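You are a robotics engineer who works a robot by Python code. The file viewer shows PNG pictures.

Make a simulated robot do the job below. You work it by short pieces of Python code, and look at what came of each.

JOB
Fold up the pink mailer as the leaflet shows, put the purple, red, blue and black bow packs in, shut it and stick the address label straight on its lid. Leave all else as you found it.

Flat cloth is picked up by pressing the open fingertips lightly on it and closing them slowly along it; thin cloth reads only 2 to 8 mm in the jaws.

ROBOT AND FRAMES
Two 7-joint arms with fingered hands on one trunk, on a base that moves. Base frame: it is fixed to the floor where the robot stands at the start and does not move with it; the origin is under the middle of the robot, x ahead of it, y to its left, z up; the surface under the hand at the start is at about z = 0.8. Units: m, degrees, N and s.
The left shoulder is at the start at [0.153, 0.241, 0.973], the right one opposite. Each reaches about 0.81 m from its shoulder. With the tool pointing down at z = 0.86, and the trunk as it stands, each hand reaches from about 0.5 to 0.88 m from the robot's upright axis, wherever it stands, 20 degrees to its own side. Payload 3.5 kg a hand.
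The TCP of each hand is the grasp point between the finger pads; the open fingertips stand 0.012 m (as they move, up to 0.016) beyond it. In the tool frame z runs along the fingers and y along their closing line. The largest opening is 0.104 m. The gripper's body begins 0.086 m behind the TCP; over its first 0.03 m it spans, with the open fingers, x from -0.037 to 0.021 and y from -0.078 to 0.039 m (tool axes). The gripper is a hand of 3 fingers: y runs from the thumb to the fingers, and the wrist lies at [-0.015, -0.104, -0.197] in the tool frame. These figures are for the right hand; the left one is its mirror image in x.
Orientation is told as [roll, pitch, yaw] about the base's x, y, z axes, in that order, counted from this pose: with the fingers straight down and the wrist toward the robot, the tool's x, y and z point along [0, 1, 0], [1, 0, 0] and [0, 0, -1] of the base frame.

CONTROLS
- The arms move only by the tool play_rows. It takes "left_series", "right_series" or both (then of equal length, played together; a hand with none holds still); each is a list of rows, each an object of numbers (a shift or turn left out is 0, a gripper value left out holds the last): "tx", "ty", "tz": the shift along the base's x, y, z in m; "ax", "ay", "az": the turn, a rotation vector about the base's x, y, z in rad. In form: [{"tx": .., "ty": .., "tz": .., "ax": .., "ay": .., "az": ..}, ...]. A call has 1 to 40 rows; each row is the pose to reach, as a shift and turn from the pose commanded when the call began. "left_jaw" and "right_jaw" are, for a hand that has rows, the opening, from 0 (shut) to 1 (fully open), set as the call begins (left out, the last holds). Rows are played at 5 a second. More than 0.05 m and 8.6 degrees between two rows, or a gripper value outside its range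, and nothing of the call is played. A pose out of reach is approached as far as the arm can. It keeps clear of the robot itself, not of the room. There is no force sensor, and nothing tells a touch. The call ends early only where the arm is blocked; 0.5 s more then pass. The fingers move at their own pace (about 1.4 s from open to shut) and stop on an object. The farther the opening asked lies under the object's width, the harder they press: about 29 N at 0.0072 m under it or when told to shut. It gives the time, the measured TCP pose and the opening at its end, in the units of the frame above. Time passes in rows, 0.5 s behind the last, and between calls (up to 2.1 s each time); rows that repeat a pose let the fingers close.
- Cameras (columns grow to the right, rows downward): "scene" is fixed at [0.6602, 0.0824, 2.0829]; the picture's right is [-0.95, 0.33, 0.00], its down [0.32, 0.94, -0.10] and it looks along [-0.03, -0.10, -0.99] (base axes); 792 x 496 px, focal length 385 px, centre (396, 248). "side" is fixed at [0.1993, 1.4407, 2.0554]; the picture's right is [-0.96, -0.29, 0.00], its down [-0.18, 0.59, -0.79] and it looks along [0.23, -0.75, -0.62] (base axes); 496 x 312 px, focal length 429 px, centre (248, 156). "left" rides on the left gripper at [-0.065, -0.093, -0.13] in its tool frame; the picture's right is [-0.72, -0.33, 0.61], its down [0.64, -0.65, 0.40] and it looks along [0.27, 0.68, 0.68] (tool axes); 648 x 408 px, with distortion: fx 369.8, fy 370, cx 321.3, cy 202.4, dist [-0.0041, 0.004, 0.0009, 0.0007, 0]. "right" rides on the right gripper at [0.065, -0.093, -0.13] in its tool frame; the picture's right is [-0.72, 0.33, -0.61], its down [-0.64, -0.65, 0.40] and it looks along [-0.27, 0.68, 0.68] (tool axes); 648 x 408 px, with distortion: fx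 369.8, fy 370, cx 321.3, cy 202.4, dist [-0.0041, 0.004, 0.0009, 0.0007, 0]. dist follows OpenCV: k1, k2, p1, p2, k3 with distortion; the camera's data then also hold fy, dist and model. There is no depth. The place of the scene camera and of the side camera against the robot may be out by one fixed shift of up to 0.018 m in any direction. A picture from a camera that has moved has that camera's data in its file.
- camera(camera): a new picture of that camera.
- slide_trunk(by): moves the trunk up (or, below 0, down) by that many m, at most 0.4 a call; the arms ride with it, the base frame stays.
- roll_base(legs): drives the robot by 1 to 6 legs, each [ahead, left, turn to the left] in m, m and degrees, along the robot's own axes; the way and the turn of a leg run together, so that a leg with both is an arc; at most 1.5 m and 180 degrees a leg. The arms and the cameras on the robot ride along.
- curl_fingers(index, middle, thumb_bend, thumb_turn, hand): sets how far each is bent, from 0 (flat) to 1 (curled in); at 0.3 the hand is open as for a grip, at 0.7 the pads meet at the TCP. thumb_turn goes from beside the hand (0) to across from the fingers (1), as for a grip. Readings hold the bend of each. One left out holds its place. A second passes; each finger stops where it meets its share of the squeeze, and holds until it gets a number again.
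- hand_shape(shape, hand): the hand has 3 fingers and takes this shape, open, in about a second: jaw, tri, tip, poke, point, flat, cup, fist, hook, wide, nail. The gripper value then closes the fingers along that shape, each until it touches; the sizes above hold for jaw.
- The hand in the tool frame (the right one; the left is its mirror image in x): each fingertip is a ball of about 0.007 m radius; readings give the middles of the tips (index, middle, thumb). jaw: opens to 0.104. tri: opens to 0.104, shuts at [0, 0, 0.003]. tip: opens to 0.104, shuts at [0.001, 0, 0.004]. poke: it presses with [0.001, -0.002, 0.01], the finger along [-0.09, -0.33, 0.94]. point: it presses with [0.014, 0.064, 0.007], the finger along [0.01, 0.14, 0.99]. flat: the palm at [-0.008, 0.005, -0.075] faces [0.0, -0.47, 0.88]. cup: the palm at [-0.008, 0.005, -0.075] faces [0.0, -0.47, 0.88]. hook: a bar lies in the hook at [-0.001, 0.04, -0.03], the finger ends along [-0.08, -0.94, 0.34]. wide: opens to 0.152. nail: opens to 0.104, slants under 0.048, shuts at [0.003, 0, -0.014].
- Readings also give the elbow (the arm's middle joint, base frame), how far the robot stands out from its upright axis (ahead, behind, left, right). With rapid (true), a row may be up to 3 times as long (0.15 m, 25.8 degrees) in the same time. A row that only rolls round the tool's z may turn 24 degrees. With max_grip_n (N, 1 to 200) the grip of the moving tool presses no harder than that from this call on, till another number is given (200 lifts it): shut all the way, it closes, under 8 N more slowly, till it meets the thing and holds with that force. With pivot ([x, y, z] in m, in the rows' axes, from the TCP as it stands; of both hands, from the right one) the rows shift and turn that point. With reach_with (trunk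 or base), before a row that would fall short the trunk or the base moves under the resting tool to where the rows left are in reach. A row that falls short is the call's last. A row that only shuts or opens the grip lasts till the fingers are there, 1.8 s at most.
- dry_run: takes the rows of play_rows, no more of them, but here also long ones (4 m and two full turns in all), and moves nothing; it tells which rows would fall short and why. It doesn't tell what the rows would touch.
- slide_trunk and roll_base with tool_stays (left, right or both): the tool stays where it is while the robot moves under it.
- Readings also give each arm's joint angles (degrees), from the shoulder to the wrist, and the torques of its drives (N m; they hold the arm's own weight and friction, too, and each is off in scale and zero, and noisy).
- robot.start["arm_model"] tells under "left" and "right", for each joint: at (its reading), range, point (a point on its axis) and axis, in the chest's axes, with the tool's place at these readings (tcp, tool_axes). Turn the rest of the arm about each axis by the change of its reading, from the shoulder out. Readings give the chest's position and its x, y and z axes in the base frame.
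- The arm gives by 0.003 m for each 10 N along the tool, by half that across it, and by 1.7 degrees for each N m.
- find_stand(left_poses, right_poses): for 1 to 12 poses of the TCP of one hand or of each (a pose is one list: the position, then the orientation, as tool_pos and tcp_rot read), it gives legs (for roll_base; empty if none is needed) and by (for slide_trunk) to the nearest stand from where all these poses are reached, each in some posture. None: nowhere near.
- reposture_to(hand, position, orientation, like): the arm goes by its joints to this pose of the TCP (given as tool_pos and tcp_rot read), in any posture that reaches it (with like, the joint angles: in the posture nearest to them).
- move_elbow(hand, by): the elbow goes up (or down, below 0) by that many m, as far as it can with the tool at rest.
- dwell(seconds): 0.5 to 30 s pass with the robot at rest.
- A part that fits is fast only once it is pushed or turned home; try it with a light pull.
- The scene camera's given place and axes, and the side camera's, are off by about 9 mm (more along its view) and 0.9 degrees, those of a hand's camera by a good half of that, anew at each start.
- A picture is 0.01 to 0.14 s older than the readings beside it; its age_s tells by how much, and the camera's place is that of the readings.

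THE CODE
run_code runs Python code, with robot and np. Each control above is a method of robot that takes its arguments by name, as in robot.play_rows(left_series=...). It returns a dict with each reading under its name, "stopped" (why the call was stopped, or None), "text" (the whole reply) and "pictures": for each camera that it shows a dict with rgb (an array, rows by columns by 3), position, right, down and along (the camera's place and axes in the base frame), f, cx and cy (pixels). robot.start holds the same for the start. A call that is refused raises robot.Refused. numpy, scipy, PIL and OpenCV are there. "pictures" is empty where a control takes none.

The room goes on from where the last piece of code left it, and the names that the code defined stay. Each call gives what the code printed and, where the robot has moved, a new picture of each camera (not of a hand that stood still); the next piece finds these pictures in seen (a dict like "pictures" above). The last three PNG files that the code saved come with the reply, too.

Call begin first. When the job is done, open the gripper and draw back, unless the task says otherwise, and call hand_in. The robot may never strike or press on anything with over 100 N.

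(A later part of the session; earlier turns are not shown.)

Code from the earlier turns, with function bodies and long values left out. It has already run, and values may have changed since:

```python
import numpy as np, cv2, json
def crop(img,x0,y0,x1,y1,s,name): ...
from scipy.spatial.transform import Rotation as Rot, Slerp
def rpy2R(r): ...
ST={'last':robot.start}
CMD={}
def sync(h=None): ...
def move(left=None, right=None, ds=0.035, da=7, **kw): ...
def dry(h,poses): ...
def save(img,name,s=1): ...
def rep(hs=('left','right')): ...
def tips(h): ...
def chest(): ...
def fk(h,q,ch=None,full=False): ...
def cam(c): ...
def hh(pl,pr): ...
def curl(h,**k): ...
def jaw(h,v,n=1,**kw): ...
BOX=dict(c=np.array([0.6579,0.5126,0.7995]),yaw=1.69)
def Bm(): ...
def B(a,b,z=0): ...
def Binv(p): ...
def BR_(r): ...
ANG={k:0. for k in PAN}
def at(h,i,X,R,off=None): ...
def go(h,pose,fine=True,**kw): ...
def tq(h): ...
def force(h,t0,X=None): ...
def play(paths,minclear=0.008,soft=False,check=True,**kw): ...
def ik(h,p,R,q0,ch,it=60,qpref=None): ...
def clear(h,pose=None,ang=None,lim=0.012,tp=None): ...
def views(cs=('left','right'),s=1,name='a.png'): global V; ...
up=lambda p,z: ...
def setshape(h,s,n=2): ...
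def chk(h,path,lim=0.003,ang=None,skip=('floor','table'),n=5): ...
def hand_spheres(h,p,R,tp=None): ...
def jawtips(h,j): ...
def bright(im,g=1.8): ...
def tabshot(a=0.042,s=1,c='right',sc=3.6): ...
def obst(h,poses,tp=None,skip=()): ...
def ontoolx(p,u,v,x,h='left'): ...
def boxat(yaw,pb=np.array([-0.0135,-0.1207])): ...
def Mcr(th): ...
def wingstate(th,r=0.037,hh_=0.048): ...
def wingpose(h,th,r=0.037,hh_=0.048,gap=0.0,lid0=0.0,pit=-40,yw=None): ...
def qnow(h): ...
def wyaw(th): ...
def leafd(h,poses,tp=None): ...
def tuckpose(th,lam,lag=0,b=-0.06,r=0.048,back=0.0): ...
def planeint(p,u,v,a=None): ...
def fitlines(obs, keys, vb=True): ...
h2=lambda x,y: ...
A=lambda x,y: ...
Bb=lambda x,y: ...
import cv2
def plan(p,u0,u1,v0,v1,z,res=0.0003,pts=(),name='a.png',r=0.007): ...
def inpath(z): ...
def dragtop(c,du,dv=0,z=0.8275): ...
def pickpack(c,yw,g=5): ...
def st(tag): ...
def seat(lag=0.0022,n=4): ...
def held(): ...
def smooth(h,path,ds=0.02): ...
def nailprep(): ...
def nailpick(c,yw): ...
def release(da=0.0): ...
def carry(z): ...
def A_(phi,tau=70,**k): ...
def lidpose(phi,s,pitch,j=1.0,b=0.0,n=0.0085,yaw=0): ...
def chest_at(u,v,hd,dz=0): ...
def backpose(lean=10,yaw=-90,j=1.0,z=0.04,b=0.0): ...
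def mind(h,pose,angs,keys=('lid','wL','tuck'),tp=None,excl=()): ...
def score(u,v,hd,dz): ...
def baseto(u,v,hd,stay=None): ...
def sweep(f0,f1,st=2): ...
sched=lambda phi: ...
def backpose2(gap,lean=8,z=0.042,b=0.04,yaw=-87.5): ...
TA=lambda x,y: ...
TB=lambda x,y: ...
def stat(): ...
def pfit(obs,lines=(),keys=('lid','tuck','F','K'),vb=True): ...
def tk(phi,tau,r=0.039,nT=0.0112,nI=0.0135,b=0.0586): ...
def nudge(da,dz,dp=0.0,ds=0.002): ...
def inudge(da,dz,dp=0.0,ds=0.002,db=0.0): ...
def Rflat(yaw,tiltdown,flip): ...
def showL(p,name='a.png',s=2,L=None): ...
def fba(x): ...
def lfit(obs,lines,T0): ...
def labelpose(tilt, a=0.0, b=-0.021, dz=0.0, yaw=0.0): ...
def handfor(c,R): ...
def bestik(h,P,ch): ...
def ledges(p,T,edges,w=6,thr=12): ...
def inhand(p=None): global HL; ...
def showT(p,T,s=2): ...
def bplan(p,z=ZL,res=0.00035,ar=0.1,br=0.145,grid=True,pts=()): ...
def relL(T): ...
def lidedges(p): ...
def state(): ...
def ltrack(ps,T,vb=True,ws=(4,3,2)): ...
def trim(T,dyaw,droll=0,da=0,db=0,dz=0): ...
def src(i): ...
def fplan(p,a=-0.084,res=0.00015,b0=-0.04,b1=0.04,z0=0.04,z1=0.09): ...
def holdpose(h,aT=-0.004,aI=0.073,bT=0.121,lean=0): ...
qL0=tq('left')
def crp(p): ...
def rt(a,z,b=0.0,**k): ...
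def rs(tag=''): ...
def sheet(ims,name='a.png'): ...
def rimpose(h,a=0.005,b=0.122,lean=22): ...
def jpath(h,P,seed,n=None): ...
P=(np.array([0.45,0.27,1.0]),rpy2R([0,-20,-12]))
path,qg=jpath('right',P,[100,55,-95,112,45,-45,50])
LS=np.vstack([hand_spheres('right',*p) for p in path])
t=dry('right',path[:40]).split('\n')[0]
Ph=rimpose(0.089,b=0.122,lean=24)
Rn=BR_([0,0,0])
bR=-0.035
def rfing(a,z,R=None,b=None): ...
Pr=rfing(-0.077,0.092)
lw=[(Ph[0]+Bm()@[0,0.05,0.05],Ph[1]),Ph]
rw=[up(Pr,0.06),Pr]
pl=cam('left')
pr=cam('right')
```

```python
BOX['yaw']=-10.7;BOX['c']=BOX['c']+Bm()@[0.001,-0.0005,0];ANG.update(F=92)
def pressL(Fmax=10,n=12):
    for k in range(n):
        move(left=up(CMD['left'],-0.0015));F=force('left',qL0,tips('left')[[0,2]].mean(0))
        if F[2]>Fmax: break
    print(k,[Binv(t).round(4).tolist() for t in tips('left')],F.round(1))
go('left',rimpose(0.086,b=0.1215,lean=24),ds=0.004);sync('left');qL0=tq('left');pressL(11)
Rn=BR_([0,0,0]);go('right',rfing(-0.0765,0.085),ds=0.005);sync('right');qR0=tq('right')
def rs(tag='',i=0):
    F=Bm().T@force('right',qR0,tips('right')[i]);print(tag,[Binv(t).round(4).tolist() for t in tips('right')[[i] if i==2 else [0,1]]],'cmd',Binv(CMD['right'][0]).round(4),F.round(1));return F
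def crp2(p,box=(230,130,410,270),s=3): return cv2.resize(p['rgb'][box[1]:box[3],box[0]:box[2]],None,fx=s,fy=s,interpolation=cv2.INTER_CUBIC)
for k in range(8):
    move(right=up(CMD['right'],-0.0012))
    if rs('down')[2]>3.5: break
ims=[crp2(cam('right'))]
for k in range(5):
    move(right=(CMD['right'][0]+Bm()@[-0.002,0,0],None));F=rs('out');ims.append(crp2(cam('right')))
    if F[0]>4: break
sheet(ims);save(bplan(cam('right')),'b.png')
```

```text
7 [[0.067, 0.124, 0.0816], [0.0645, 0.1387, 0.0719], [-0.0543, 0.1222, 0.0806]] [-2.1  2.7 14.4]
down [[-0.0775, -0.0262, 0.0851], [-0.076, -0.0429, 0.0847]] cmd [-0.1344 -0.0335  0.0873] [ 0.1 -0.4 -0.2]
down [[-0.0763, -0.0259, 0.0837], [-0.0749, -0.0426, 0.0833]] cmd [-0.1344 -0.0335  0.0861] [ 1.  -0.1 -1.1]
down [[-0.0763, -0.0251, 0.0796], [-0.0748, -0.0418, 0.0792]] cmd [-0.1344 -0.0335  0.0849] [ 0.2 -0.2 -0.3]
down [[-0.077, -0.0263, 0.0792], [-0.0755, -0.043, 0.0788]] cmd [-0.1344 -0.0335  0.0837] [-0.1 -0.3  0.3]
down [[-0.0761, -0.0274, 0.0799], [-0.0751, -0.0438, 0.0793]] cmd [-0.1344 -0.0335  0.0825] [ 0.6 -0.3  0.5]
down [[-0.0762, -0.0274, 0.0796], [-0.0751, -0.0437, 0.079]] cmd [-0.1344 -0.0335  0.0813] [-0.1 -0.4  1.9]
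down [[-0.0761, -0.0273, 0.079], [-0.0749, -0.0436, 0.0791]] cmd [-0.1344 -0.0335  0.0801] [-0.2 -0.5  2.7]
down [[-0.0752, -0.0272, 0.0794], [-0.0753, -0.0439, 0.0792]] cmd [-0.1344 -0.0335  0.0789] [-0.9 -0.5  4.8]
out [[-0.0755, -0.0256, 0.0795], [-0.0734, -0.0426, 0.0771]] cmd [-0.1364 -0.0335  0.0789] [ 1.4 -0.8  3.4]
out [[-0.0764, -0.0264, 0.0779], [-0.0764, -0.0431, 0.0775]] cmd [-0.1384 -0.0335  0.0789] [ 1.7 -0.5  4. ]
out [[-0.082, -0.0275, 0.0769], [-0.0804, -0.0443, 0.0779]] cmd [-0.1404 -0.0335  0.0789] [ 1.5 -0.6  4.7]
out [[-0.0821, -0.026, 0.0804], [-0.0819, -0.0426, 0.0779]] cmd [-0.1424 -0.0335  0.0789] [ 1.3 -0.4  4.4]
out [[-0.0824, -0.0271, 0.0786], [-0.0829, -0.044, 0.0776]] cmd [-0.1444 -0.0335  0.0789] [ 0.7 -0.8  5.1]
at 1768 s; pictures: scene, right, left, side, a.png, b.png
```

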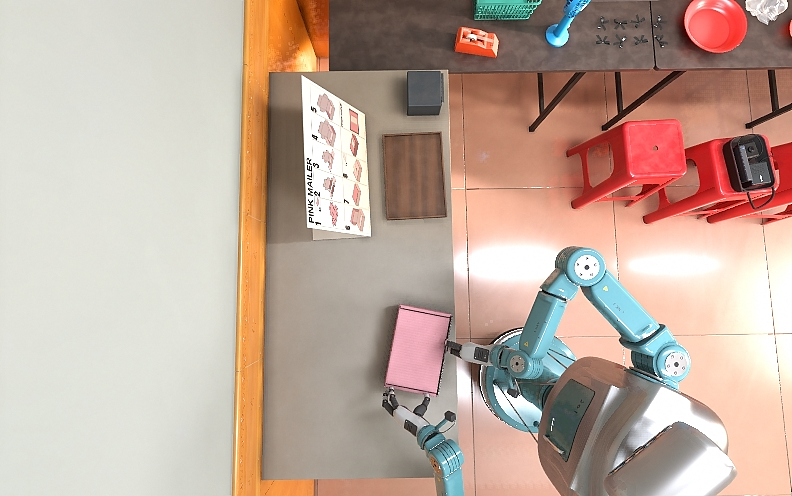

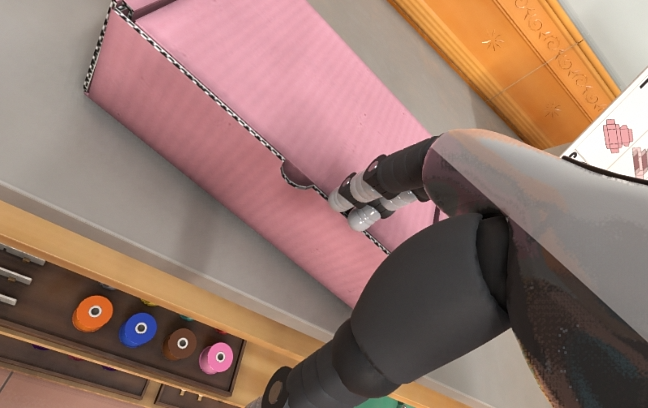

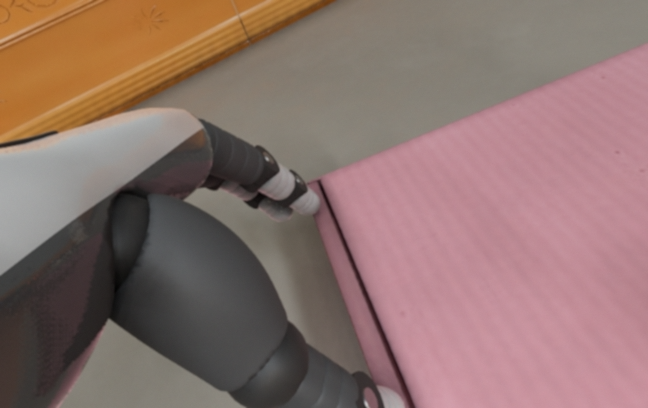

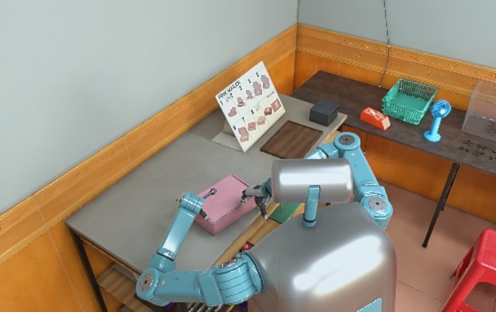

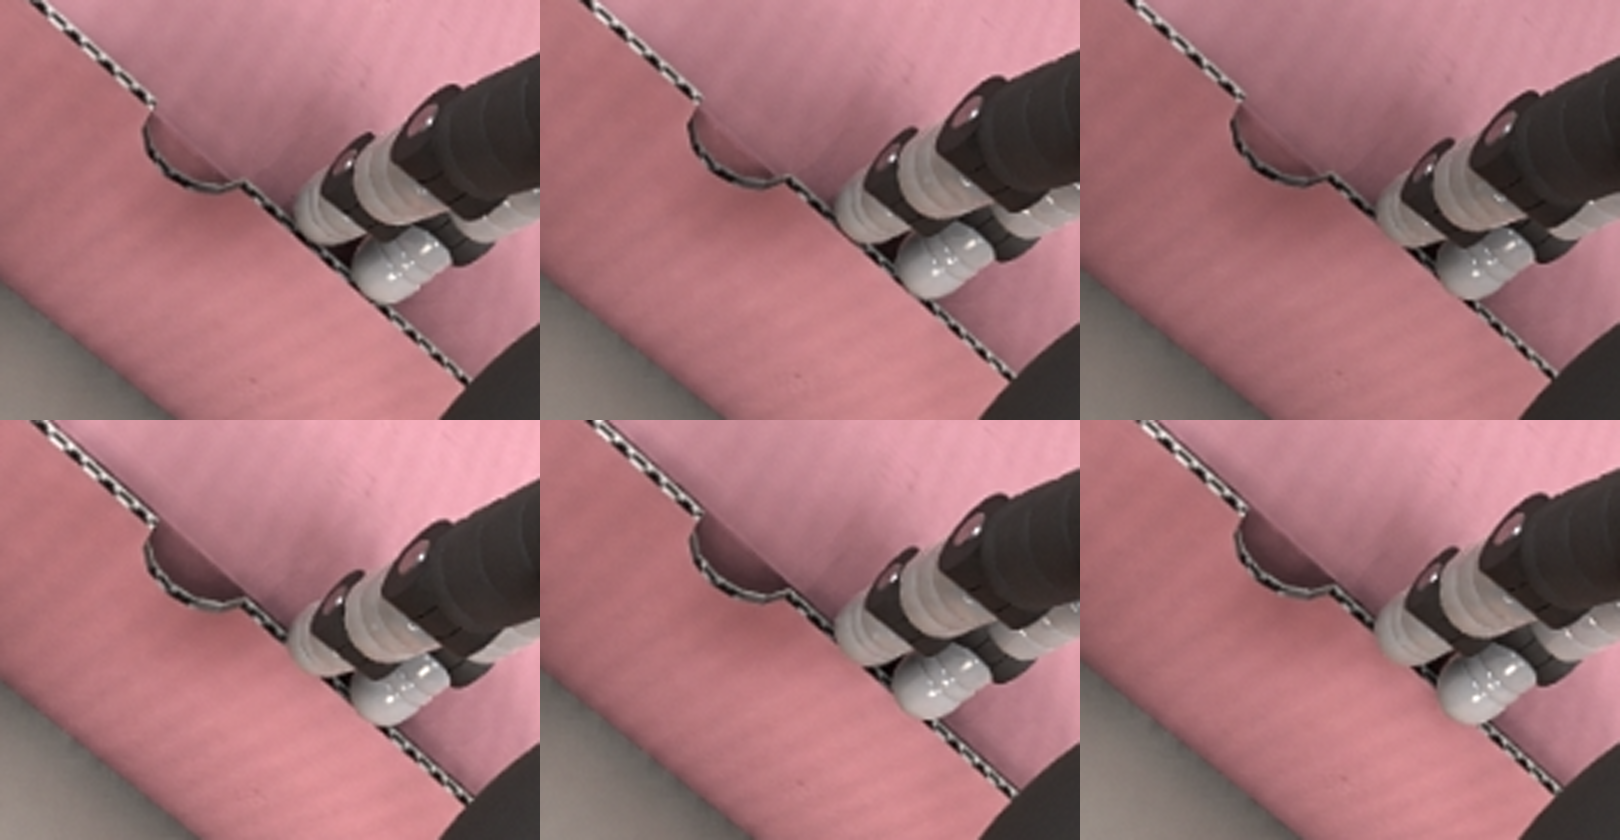

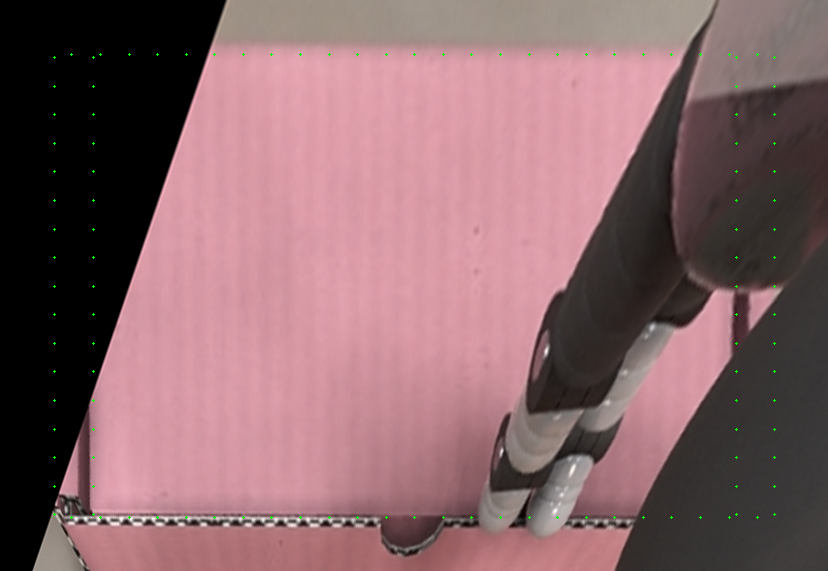

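```python
ims=[]
for k in range(4):
    move(right=(CMD['right'][0]+Bm()@[-0.002,0,0],None));F=rs('out');p=cam('right');ims.append(crp2(p,(60,0,420,260),1.5))
    if F[0]>3.2: break
sheet(ims);save(bplan(p),'b.png');ps=cam('scene');save(bplan(ps),'c.png')
```

```text
out [[-0.0845, -0.0269, 0.0809], [-0.084, -0.0447, 0.0788]] cmd [-0.1464 -0.0335  0.0789] [ 0.6 -1.5  6.7]
out [[-0.086, -0.0265, 0.0798], [-0.0854, -0.0433, 0.0785]] cmd [-0.1484 -0.0335  0.0789] [ 2.1 -1.1  5.1]
out [[-0.0886, -0.0268, 0.0812], [-0.0871, -0.0432, 0.0793]] cmd [-0.1504 -0.0335  0.0789] [ 3.7 -0.6  4.9]
at 1773 s; pictures: scene, right, side, a.png, b.png, c.png
```

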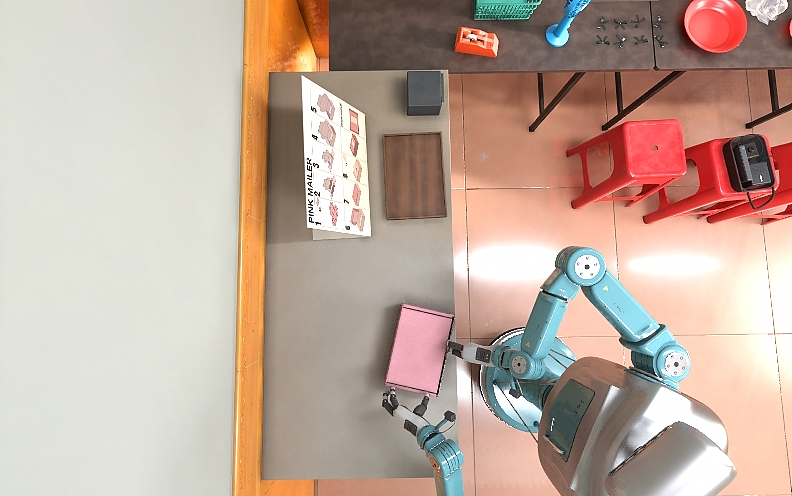

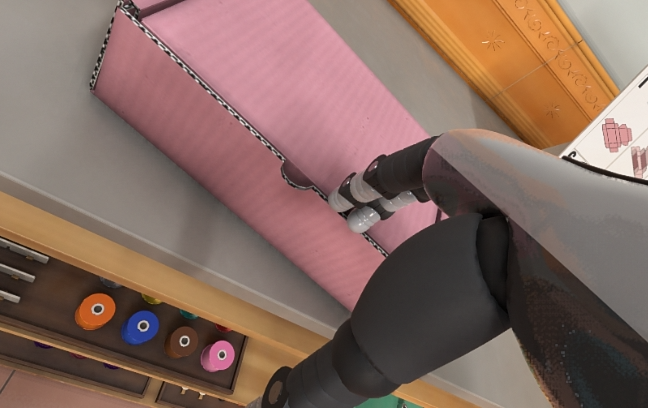

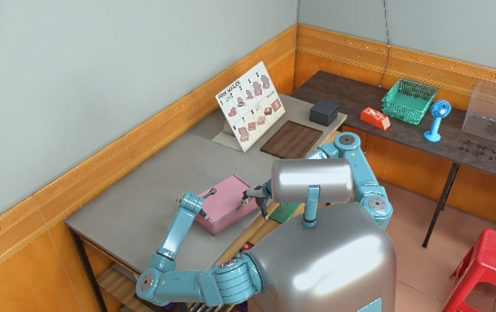

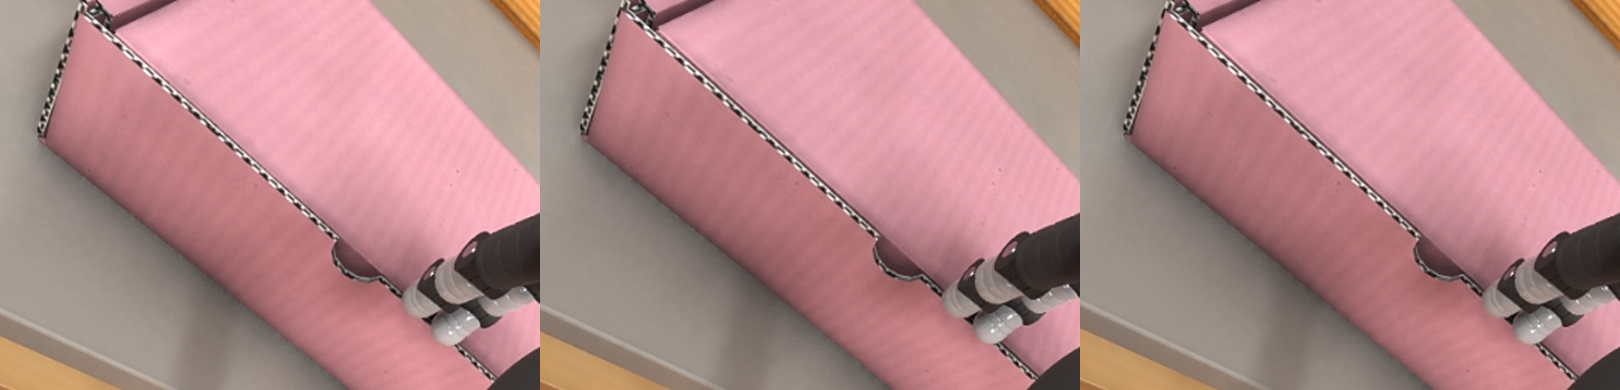

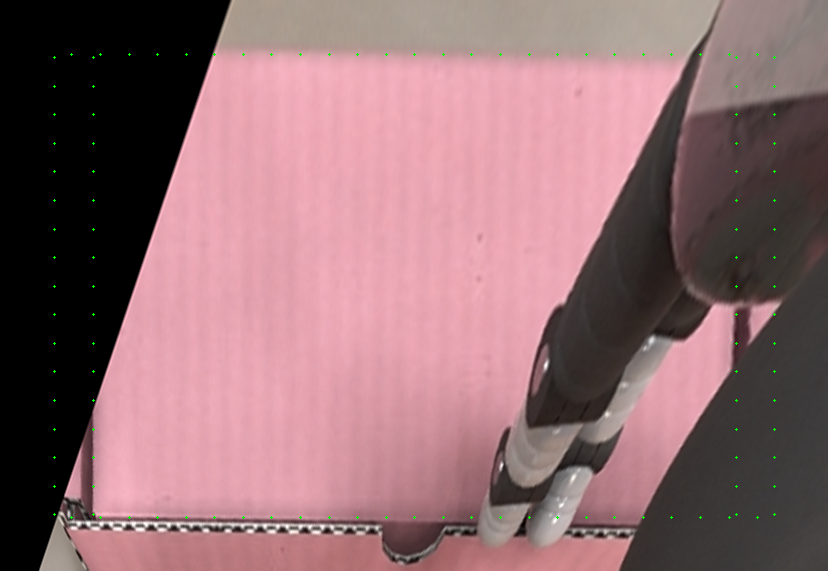

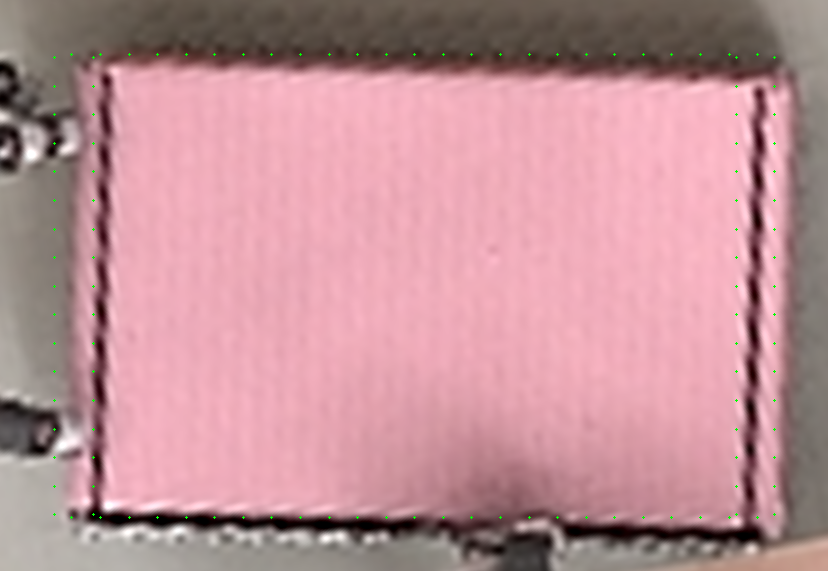

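```python
move(right=(CMD['right'][0]+Bm()@[0.002,0,0.001],None));move(right=up(CMD['right'],0.012),ds=0.004)
p=cam('right');i0=bplan(p)
bR=0.0;Pr=rfing(-0.045,0.088);print(hh(CMD['left'],Pr),hh(CMD['left'],rfing(-0.03,0.078)))
go('right',Pr,ds=0.015);go('right',rfing(-0.045,0.083),ds=0.004);sync('right');qR0=tq('right')
for k in range(10):
    move(right=up(CMD['right'],-0.0012))
    if rs('down')[2]>3.5: break
for k in range(6):
    move(right=(CMD['right'][0]+Bm()@[0.002,0,0],None));F=rs('back')
    if F[0]<-3.3: break
p=cam('right');save(np.hstack([i0,bplan(p)]),'b.png');ps=cam('scene');save(np.hstack([bplan(ps),bplan(cam('left'))]),'c.png');save(p['rgb'],'a.png',2)
```

```text
0.0698729631422196 0.05661220285269389
down [[-0.0464, 0.007, 0.0822], [-0.0465, -0.0091, 0.0801]] cmd [-0.1051  0.0013  0.0839] [ 0.2 -0.4  0.1]
down [[-0.0452, 0.007, 0.0805], [-0.0453, -0.0091, 0.0784]] cmd [-0.1051  0.0013  0.0827] [-0.5 -0.3  1.9]
down [[-0.0456, 0.0066, 0.0805], [-0.0457, -0.0095, 0.0784]] cmd [-0.1051  0.0013  0.0815] [-0.5 -0.6  3.3]
down [[-0.0455, 0.0067, 0.0805], [-0.0455, -0.0094, 0.0785]] cmd [-0.1051  0.0013  0.0803] [-0.8 -0.5  4.3]
back [[-0.0437, 0.0075, 0.0811], [-0.0455, -0.0092, 0.0791]] cmd [-0.1031  0.0013  0.0803] [-1.8 -0.6  4.9]
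back [[-0.0422, 0.0078, 0.0804], [-0.0441, -0.0089, 0.0784]] cmd [-0.1011  0.0013  0.0803] [-2.1 -0.5  4.6]
back [[-0.0404, 0.008, 0.0796], [-0.0409, -0.0098, 0.0785]] cmd [-0.0991  0.0013  0.0803] [-2.5 -0.3  5.1]
back [[-0.0385, 0.0066, 0.0805], [-0.0375, -0.0104, 0.0793]] cmd [-0.0971  0.0013  0.0803] [-2.1 -0.3  4.2]
back [[-0.037, 0.0066, 0.0798], [-0.0387, -0.0111, 0.0784]] cmd [-0.0951  0.0013  0.0803] [-2.4 -0.5  5.1]
back [[-0.035, 0.0053, 0.0815], [-0.0336, -0.0117, 0.0791]] cmd [-0.0931  0.0013  0.0803] [-2.4 -0.7  4.7]
at 1788 s; pictures: scene, right, left, side, b.png, c.png, a.png
```

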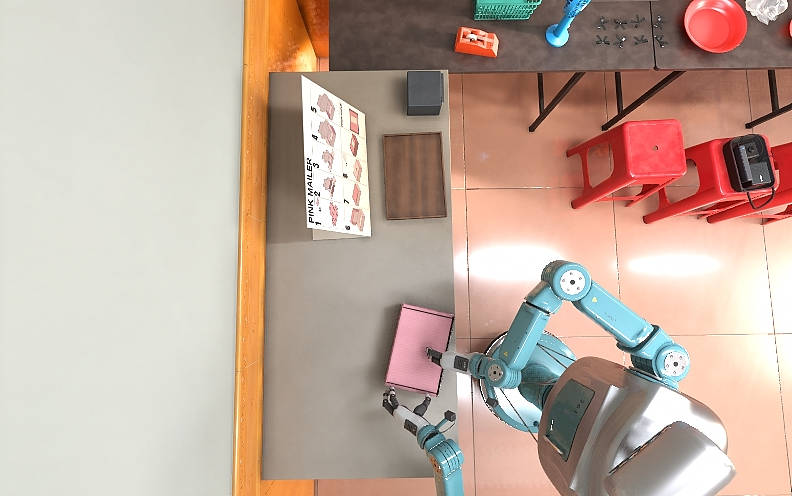

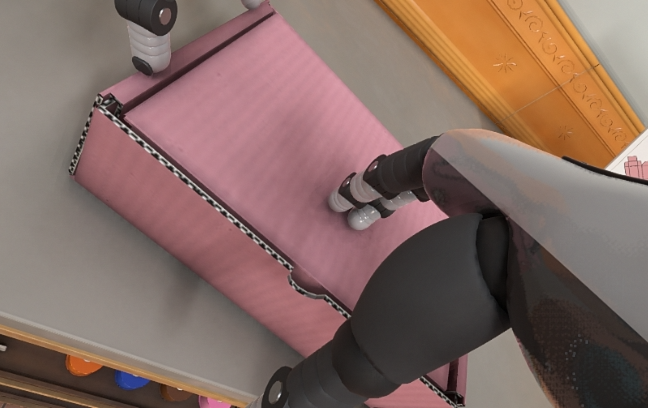

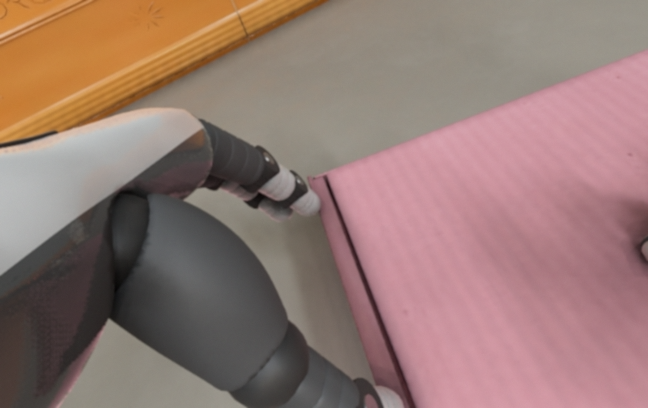

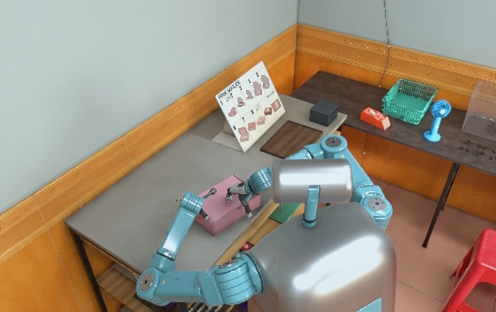

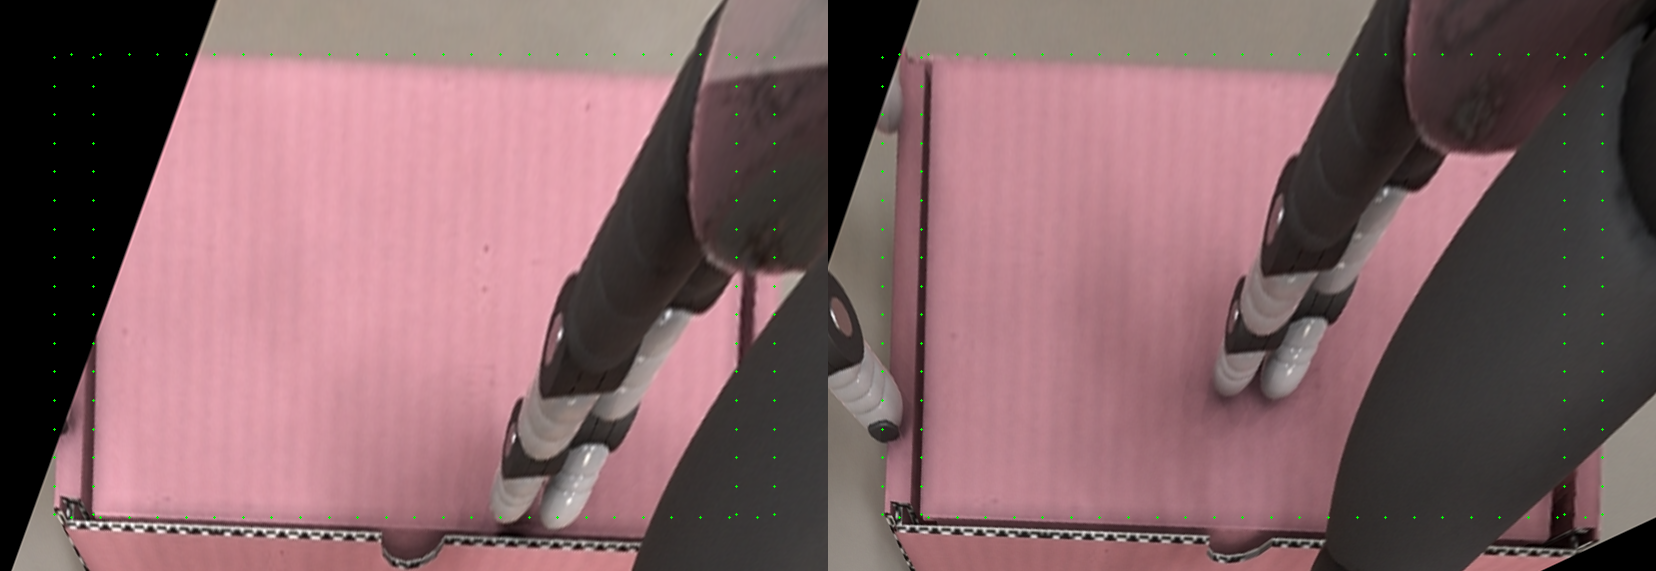

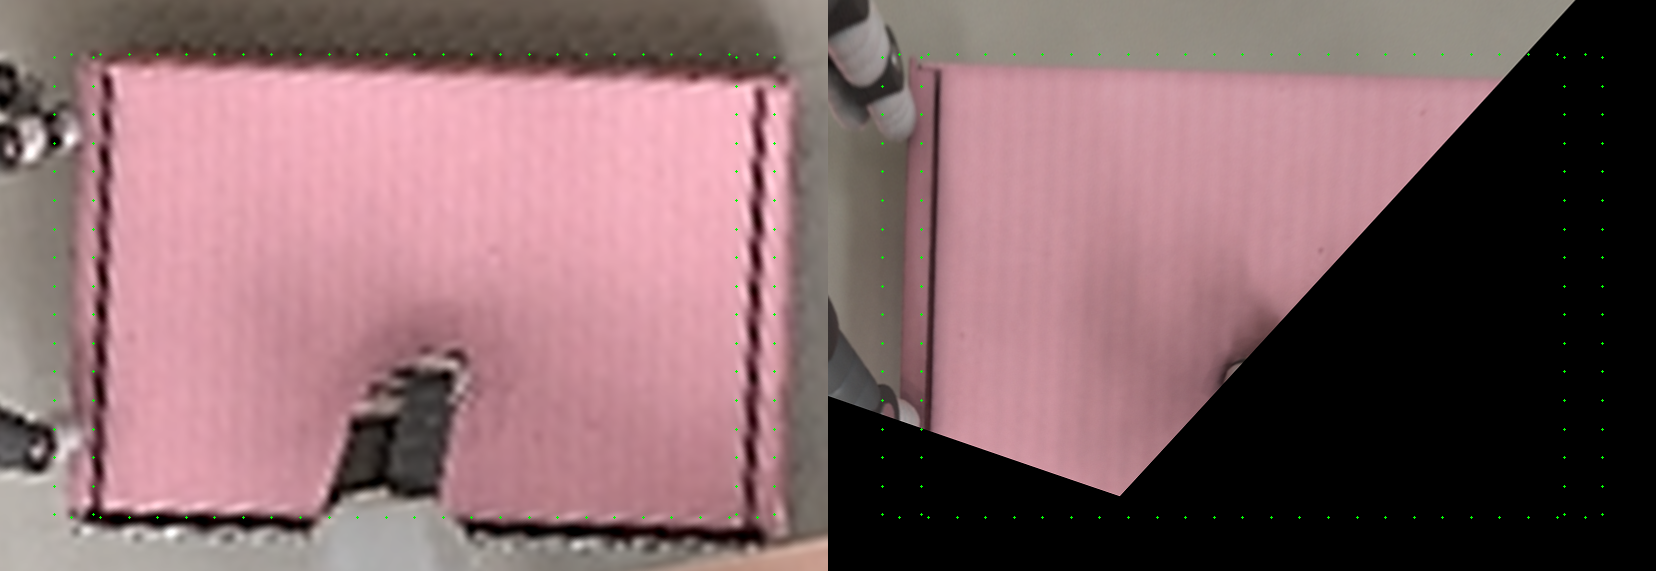

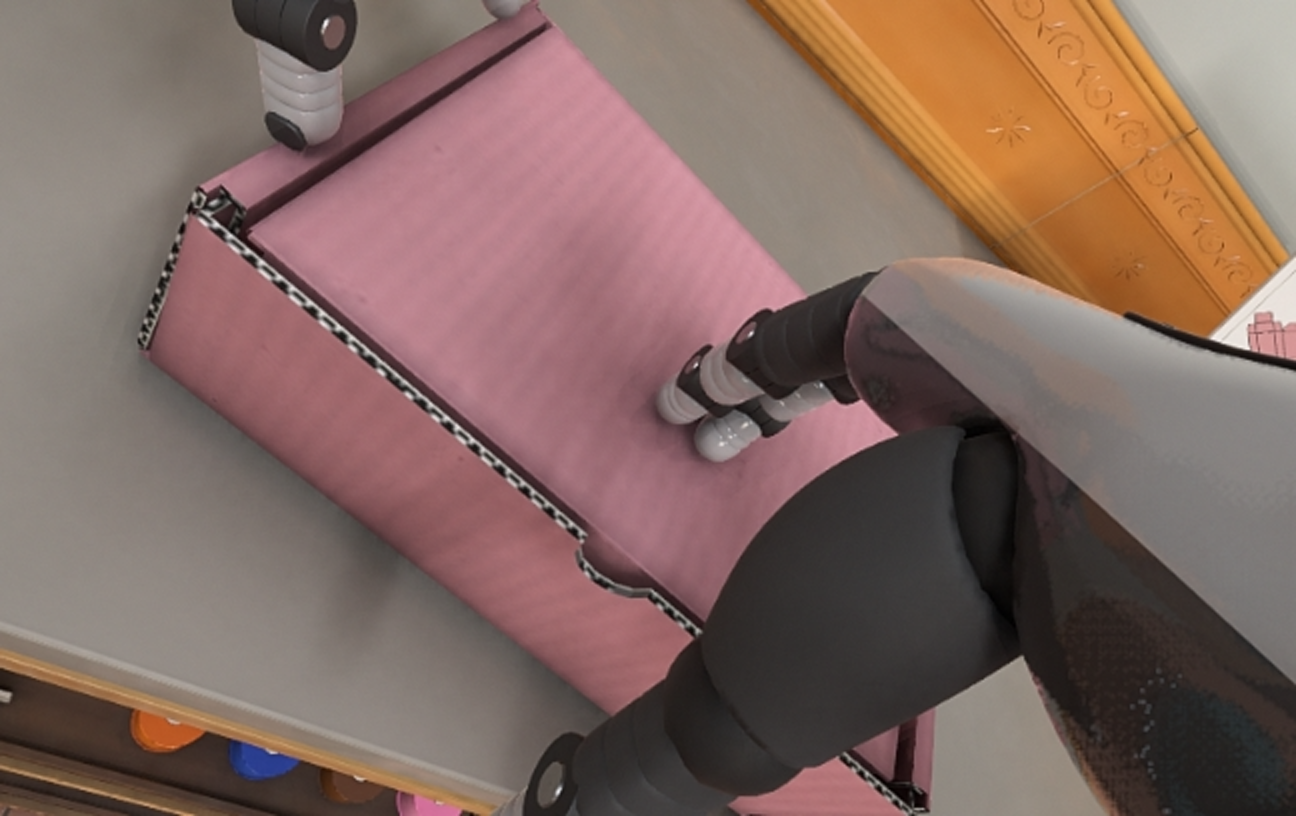

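```python
move(right=[up(CMD['right'],0.01),(CMD['right'][0]+Bm()@[0,0,0.04],None)],ds=0.01)
move(left=up(CMD['left'],0.012),ds=0.004);sync()
BOX['c']=BOX['c']+Bm()@[-0.005,-0.0035,0];BOX['yaw']=-12.6;ANG.update(F=86,K=90.5)
curl('right',thumb_bend=0.68);curl('right',thumb_bend=0.68);print(ST['last']['right_fingertips'])
go('left',rimpose(0.087,b=0.1215,lean=20),ds=0.005)
Rt=BR_([0,-12,0]);bR=-0.02
def th(a,z,b=None,R=None): return at('right',2,B(a,bR if b is None else b,z),Rt if R is None else R)
print(hh(CMD['left'],th(-0.075,0.08)),hh(CMD['left'],th(-0.07,0.12)))
go('right',th(-0.081,0.088),ds=0.015)
print([Binv(t).round(4) for t in tips('left')],[Binv(t).round(4) for t in tips('right')])
p=cam('right');pl=cam('left');save(np.hstack([bplan(p),bplan(pl)]),'b.png');save(p['rgb'],'a.png',2);crop(p['rgb'],220,230,380,370,6,'c.png')
```

```text
[[0.006, 0.0593, 0.002], [-0.0111, 0.0585, 0.0041], [0.0057, -0.0117, 0.0038]]
0.07128776818199839 0.060770264280703326
[array([0.0614, 0.122 , 0.0864]), array([0.0643, 0.1379, 0.0805]), array([-0.0517,  0.1215,  0.0853])] [array([-0.0122, -0.0193,  0.1036]), array([-0.0125, -0.0364,  0.1013]), array([-0.0813, -0.0199,  0.087 ])]
at 1796 s; pictures: scene, right, left, side, b.png, a.png, c.png
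```

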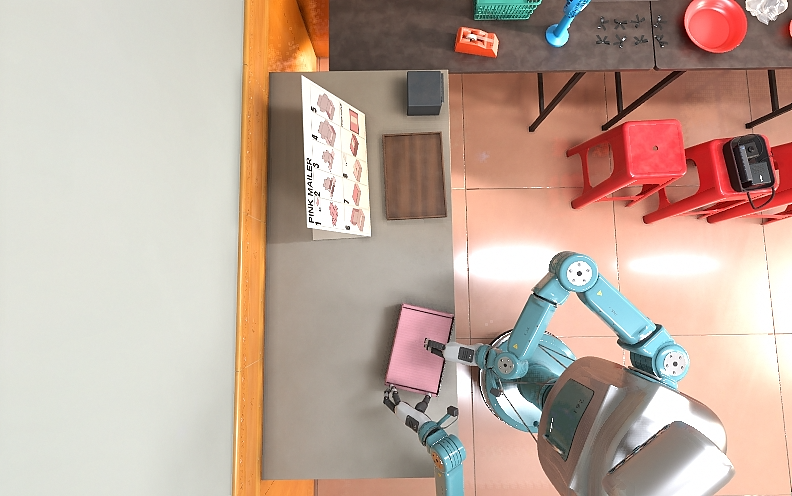

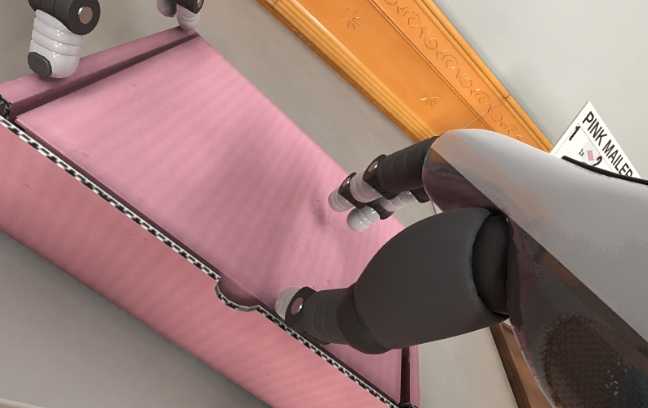

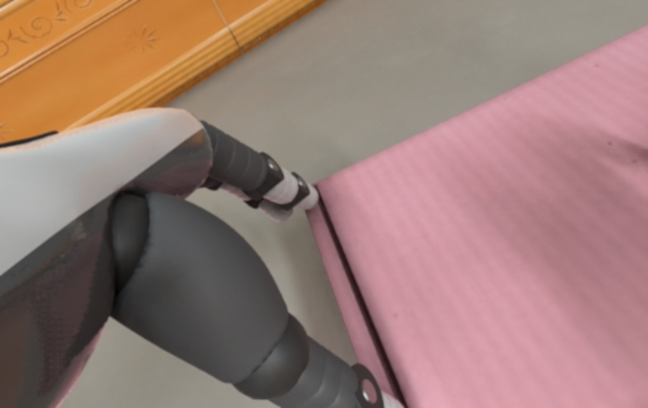

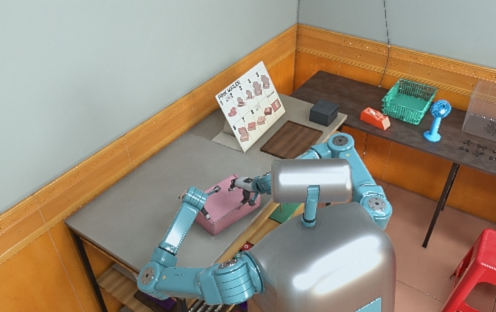

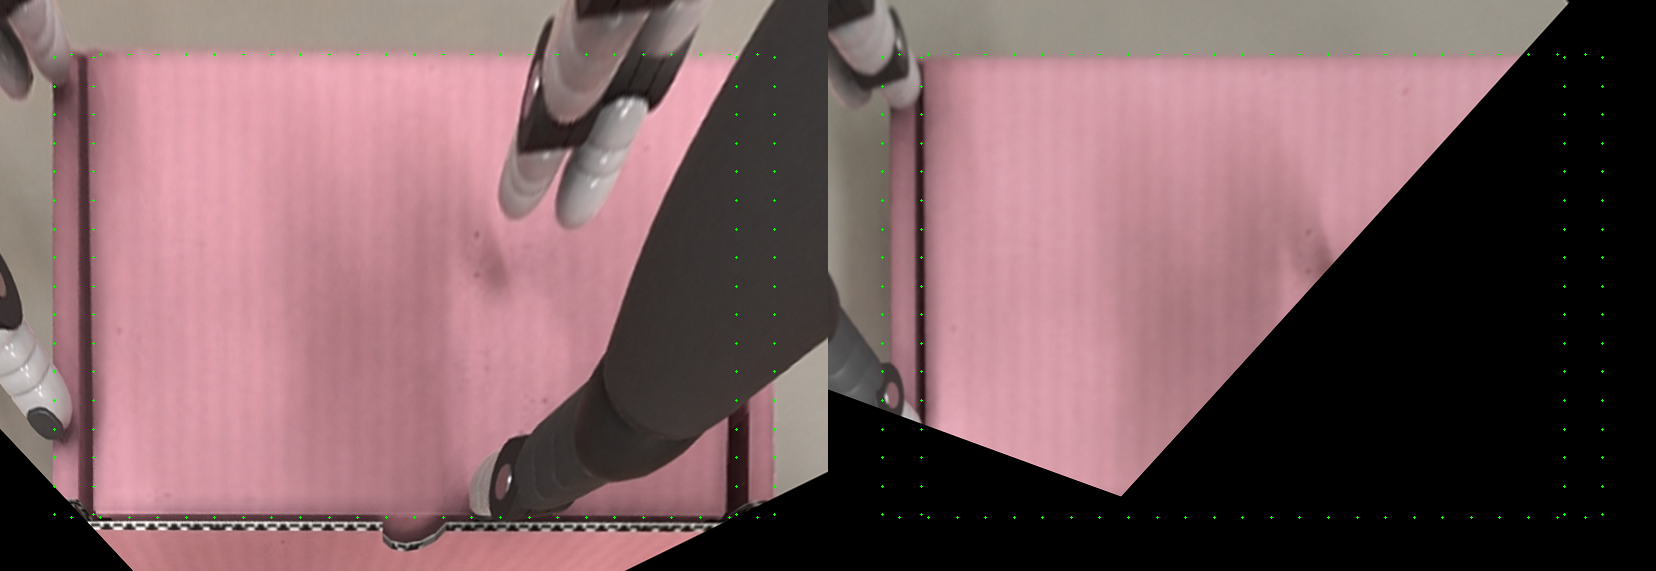

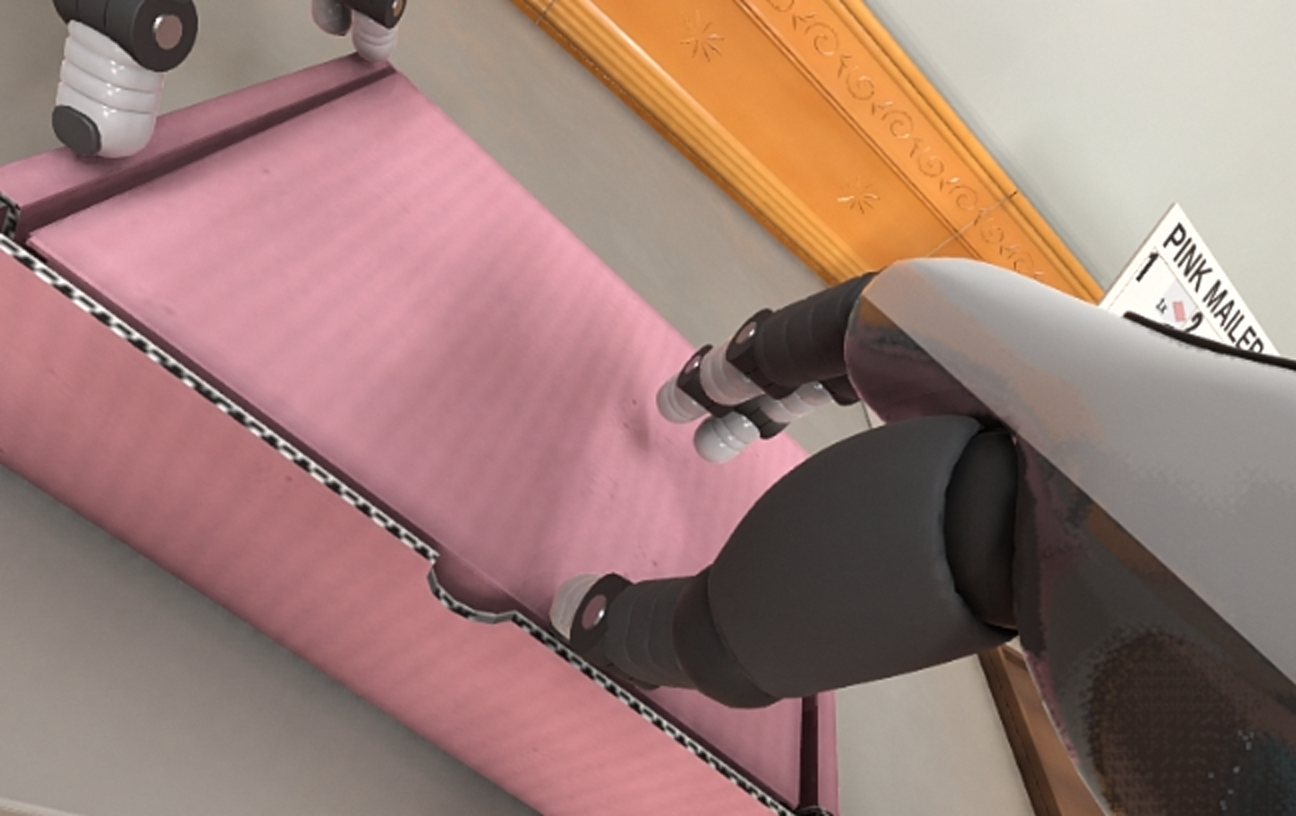

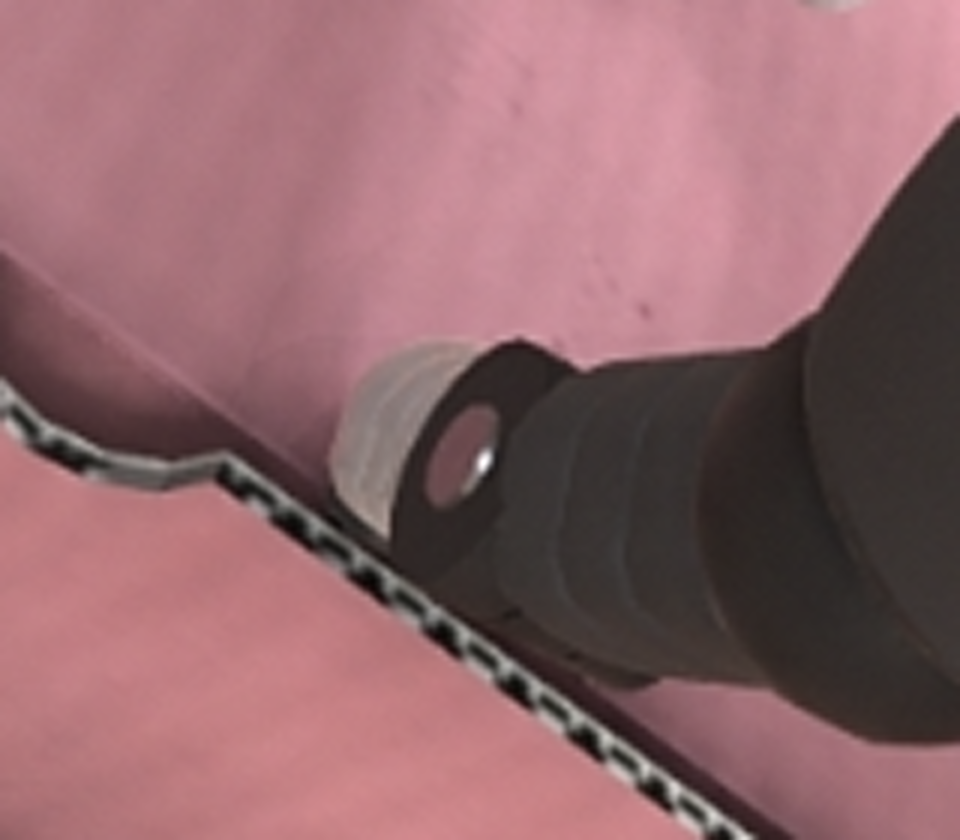

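```python
sync('left');qL0=tq('left');pressL(13)
go('right',th(-0.0792,0.083),ds=0.003);sync('right');qR0=tq('right');ims=[]
bx=(190,220,370,370)
for k in range(8):
    move(right=up(CMD['right'],-0.0012));F=rs('down',2)
    if F[2]>2.5: break
ims.append(crp2(cam('right'),bx))
for k in range(5):
    move(right=(CMD['right'][0]+Bm()@[0.002,0,0],None));F=rs('back',2);ims.append(crp2(cam('right'),bx))
    if F[0]<-4: break
sheet(ims);save(bplan(cam('right')),'b.png')
```

```text
7 [[0.0665, 0.1216, 0.0802], [0.0643, 0.1371, 0.0733], [-0.0533, 0.1202, 0.0805]] [-4.8  4.1 14. ]
down [[-0.0784, -0.0204, 0.0822]] cmd [-0.0686 -0.0277  0.0889] [ 1.6  0.5 -1.8]
down [[-0.0781, -0.0224, 0.0818]] cmd [-0.0686 -0.0277  0.0877] [ 0.7  0.2 -0.7]
down [[-0.0791, -0.0194, 0.0803]] cmd [-0.0686 -0.0277  0.0865] [ 1.6  0.5 -1.2]
down [[-0.0779, -0.0205, 0.0807]] cmd [-0.0686 -0.0277  0.0853] [ 1.3  0.6 -1.3]
down [[-0.0766, -0.0192, 0.08]] cmd [-0.0686 -0.0277  0.0841] [ 0.1  0.1 -0.2]
down [[-0.0769, -0.0212, 0.0793]] cmd [-0.0686 -0.0277  0.0829] [0.9 0.  0.4]
down [[-0.0764, -0.0211, 0.0809]] cmd [-0.0686 -0.0277  0.0817] [1.5 0.1 1. ]
down [[-0.0752, -0.0224, 0.0801]] cmd [-0.0686 -0.0277  0.0805] [1.3 0.2 0.5]
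back [[-0.0759, -0.024, 0.0804]] cmd [-0.0666 -0.0277  0.0805] [ 3.1  0.8 -0.1]
back [[-0.0745, -0.0248, 0.0803]] cmd [-0.0646 -0.0277  0.0805] [-2.1  0.5  2.5]
back [[-0.0713, -0.0263, 0.0785]] cmd [-0.0626 -0.0277  0.0805] [-3.2 -0.1  3.4]
back [[-0.0721, -0.0256, 0.0767]] cmd [-0.0606 -0.0277  0.0805] [-3.7 -0.   3.5]
back [[-0.0701, -0.0259, 0.0787]] cmd [-0.0586 -0.0277  0.0805] [-3.1  0.1  2.7]
at 1815 s; pictures: scene, right, left, side, a.png, b.png
```

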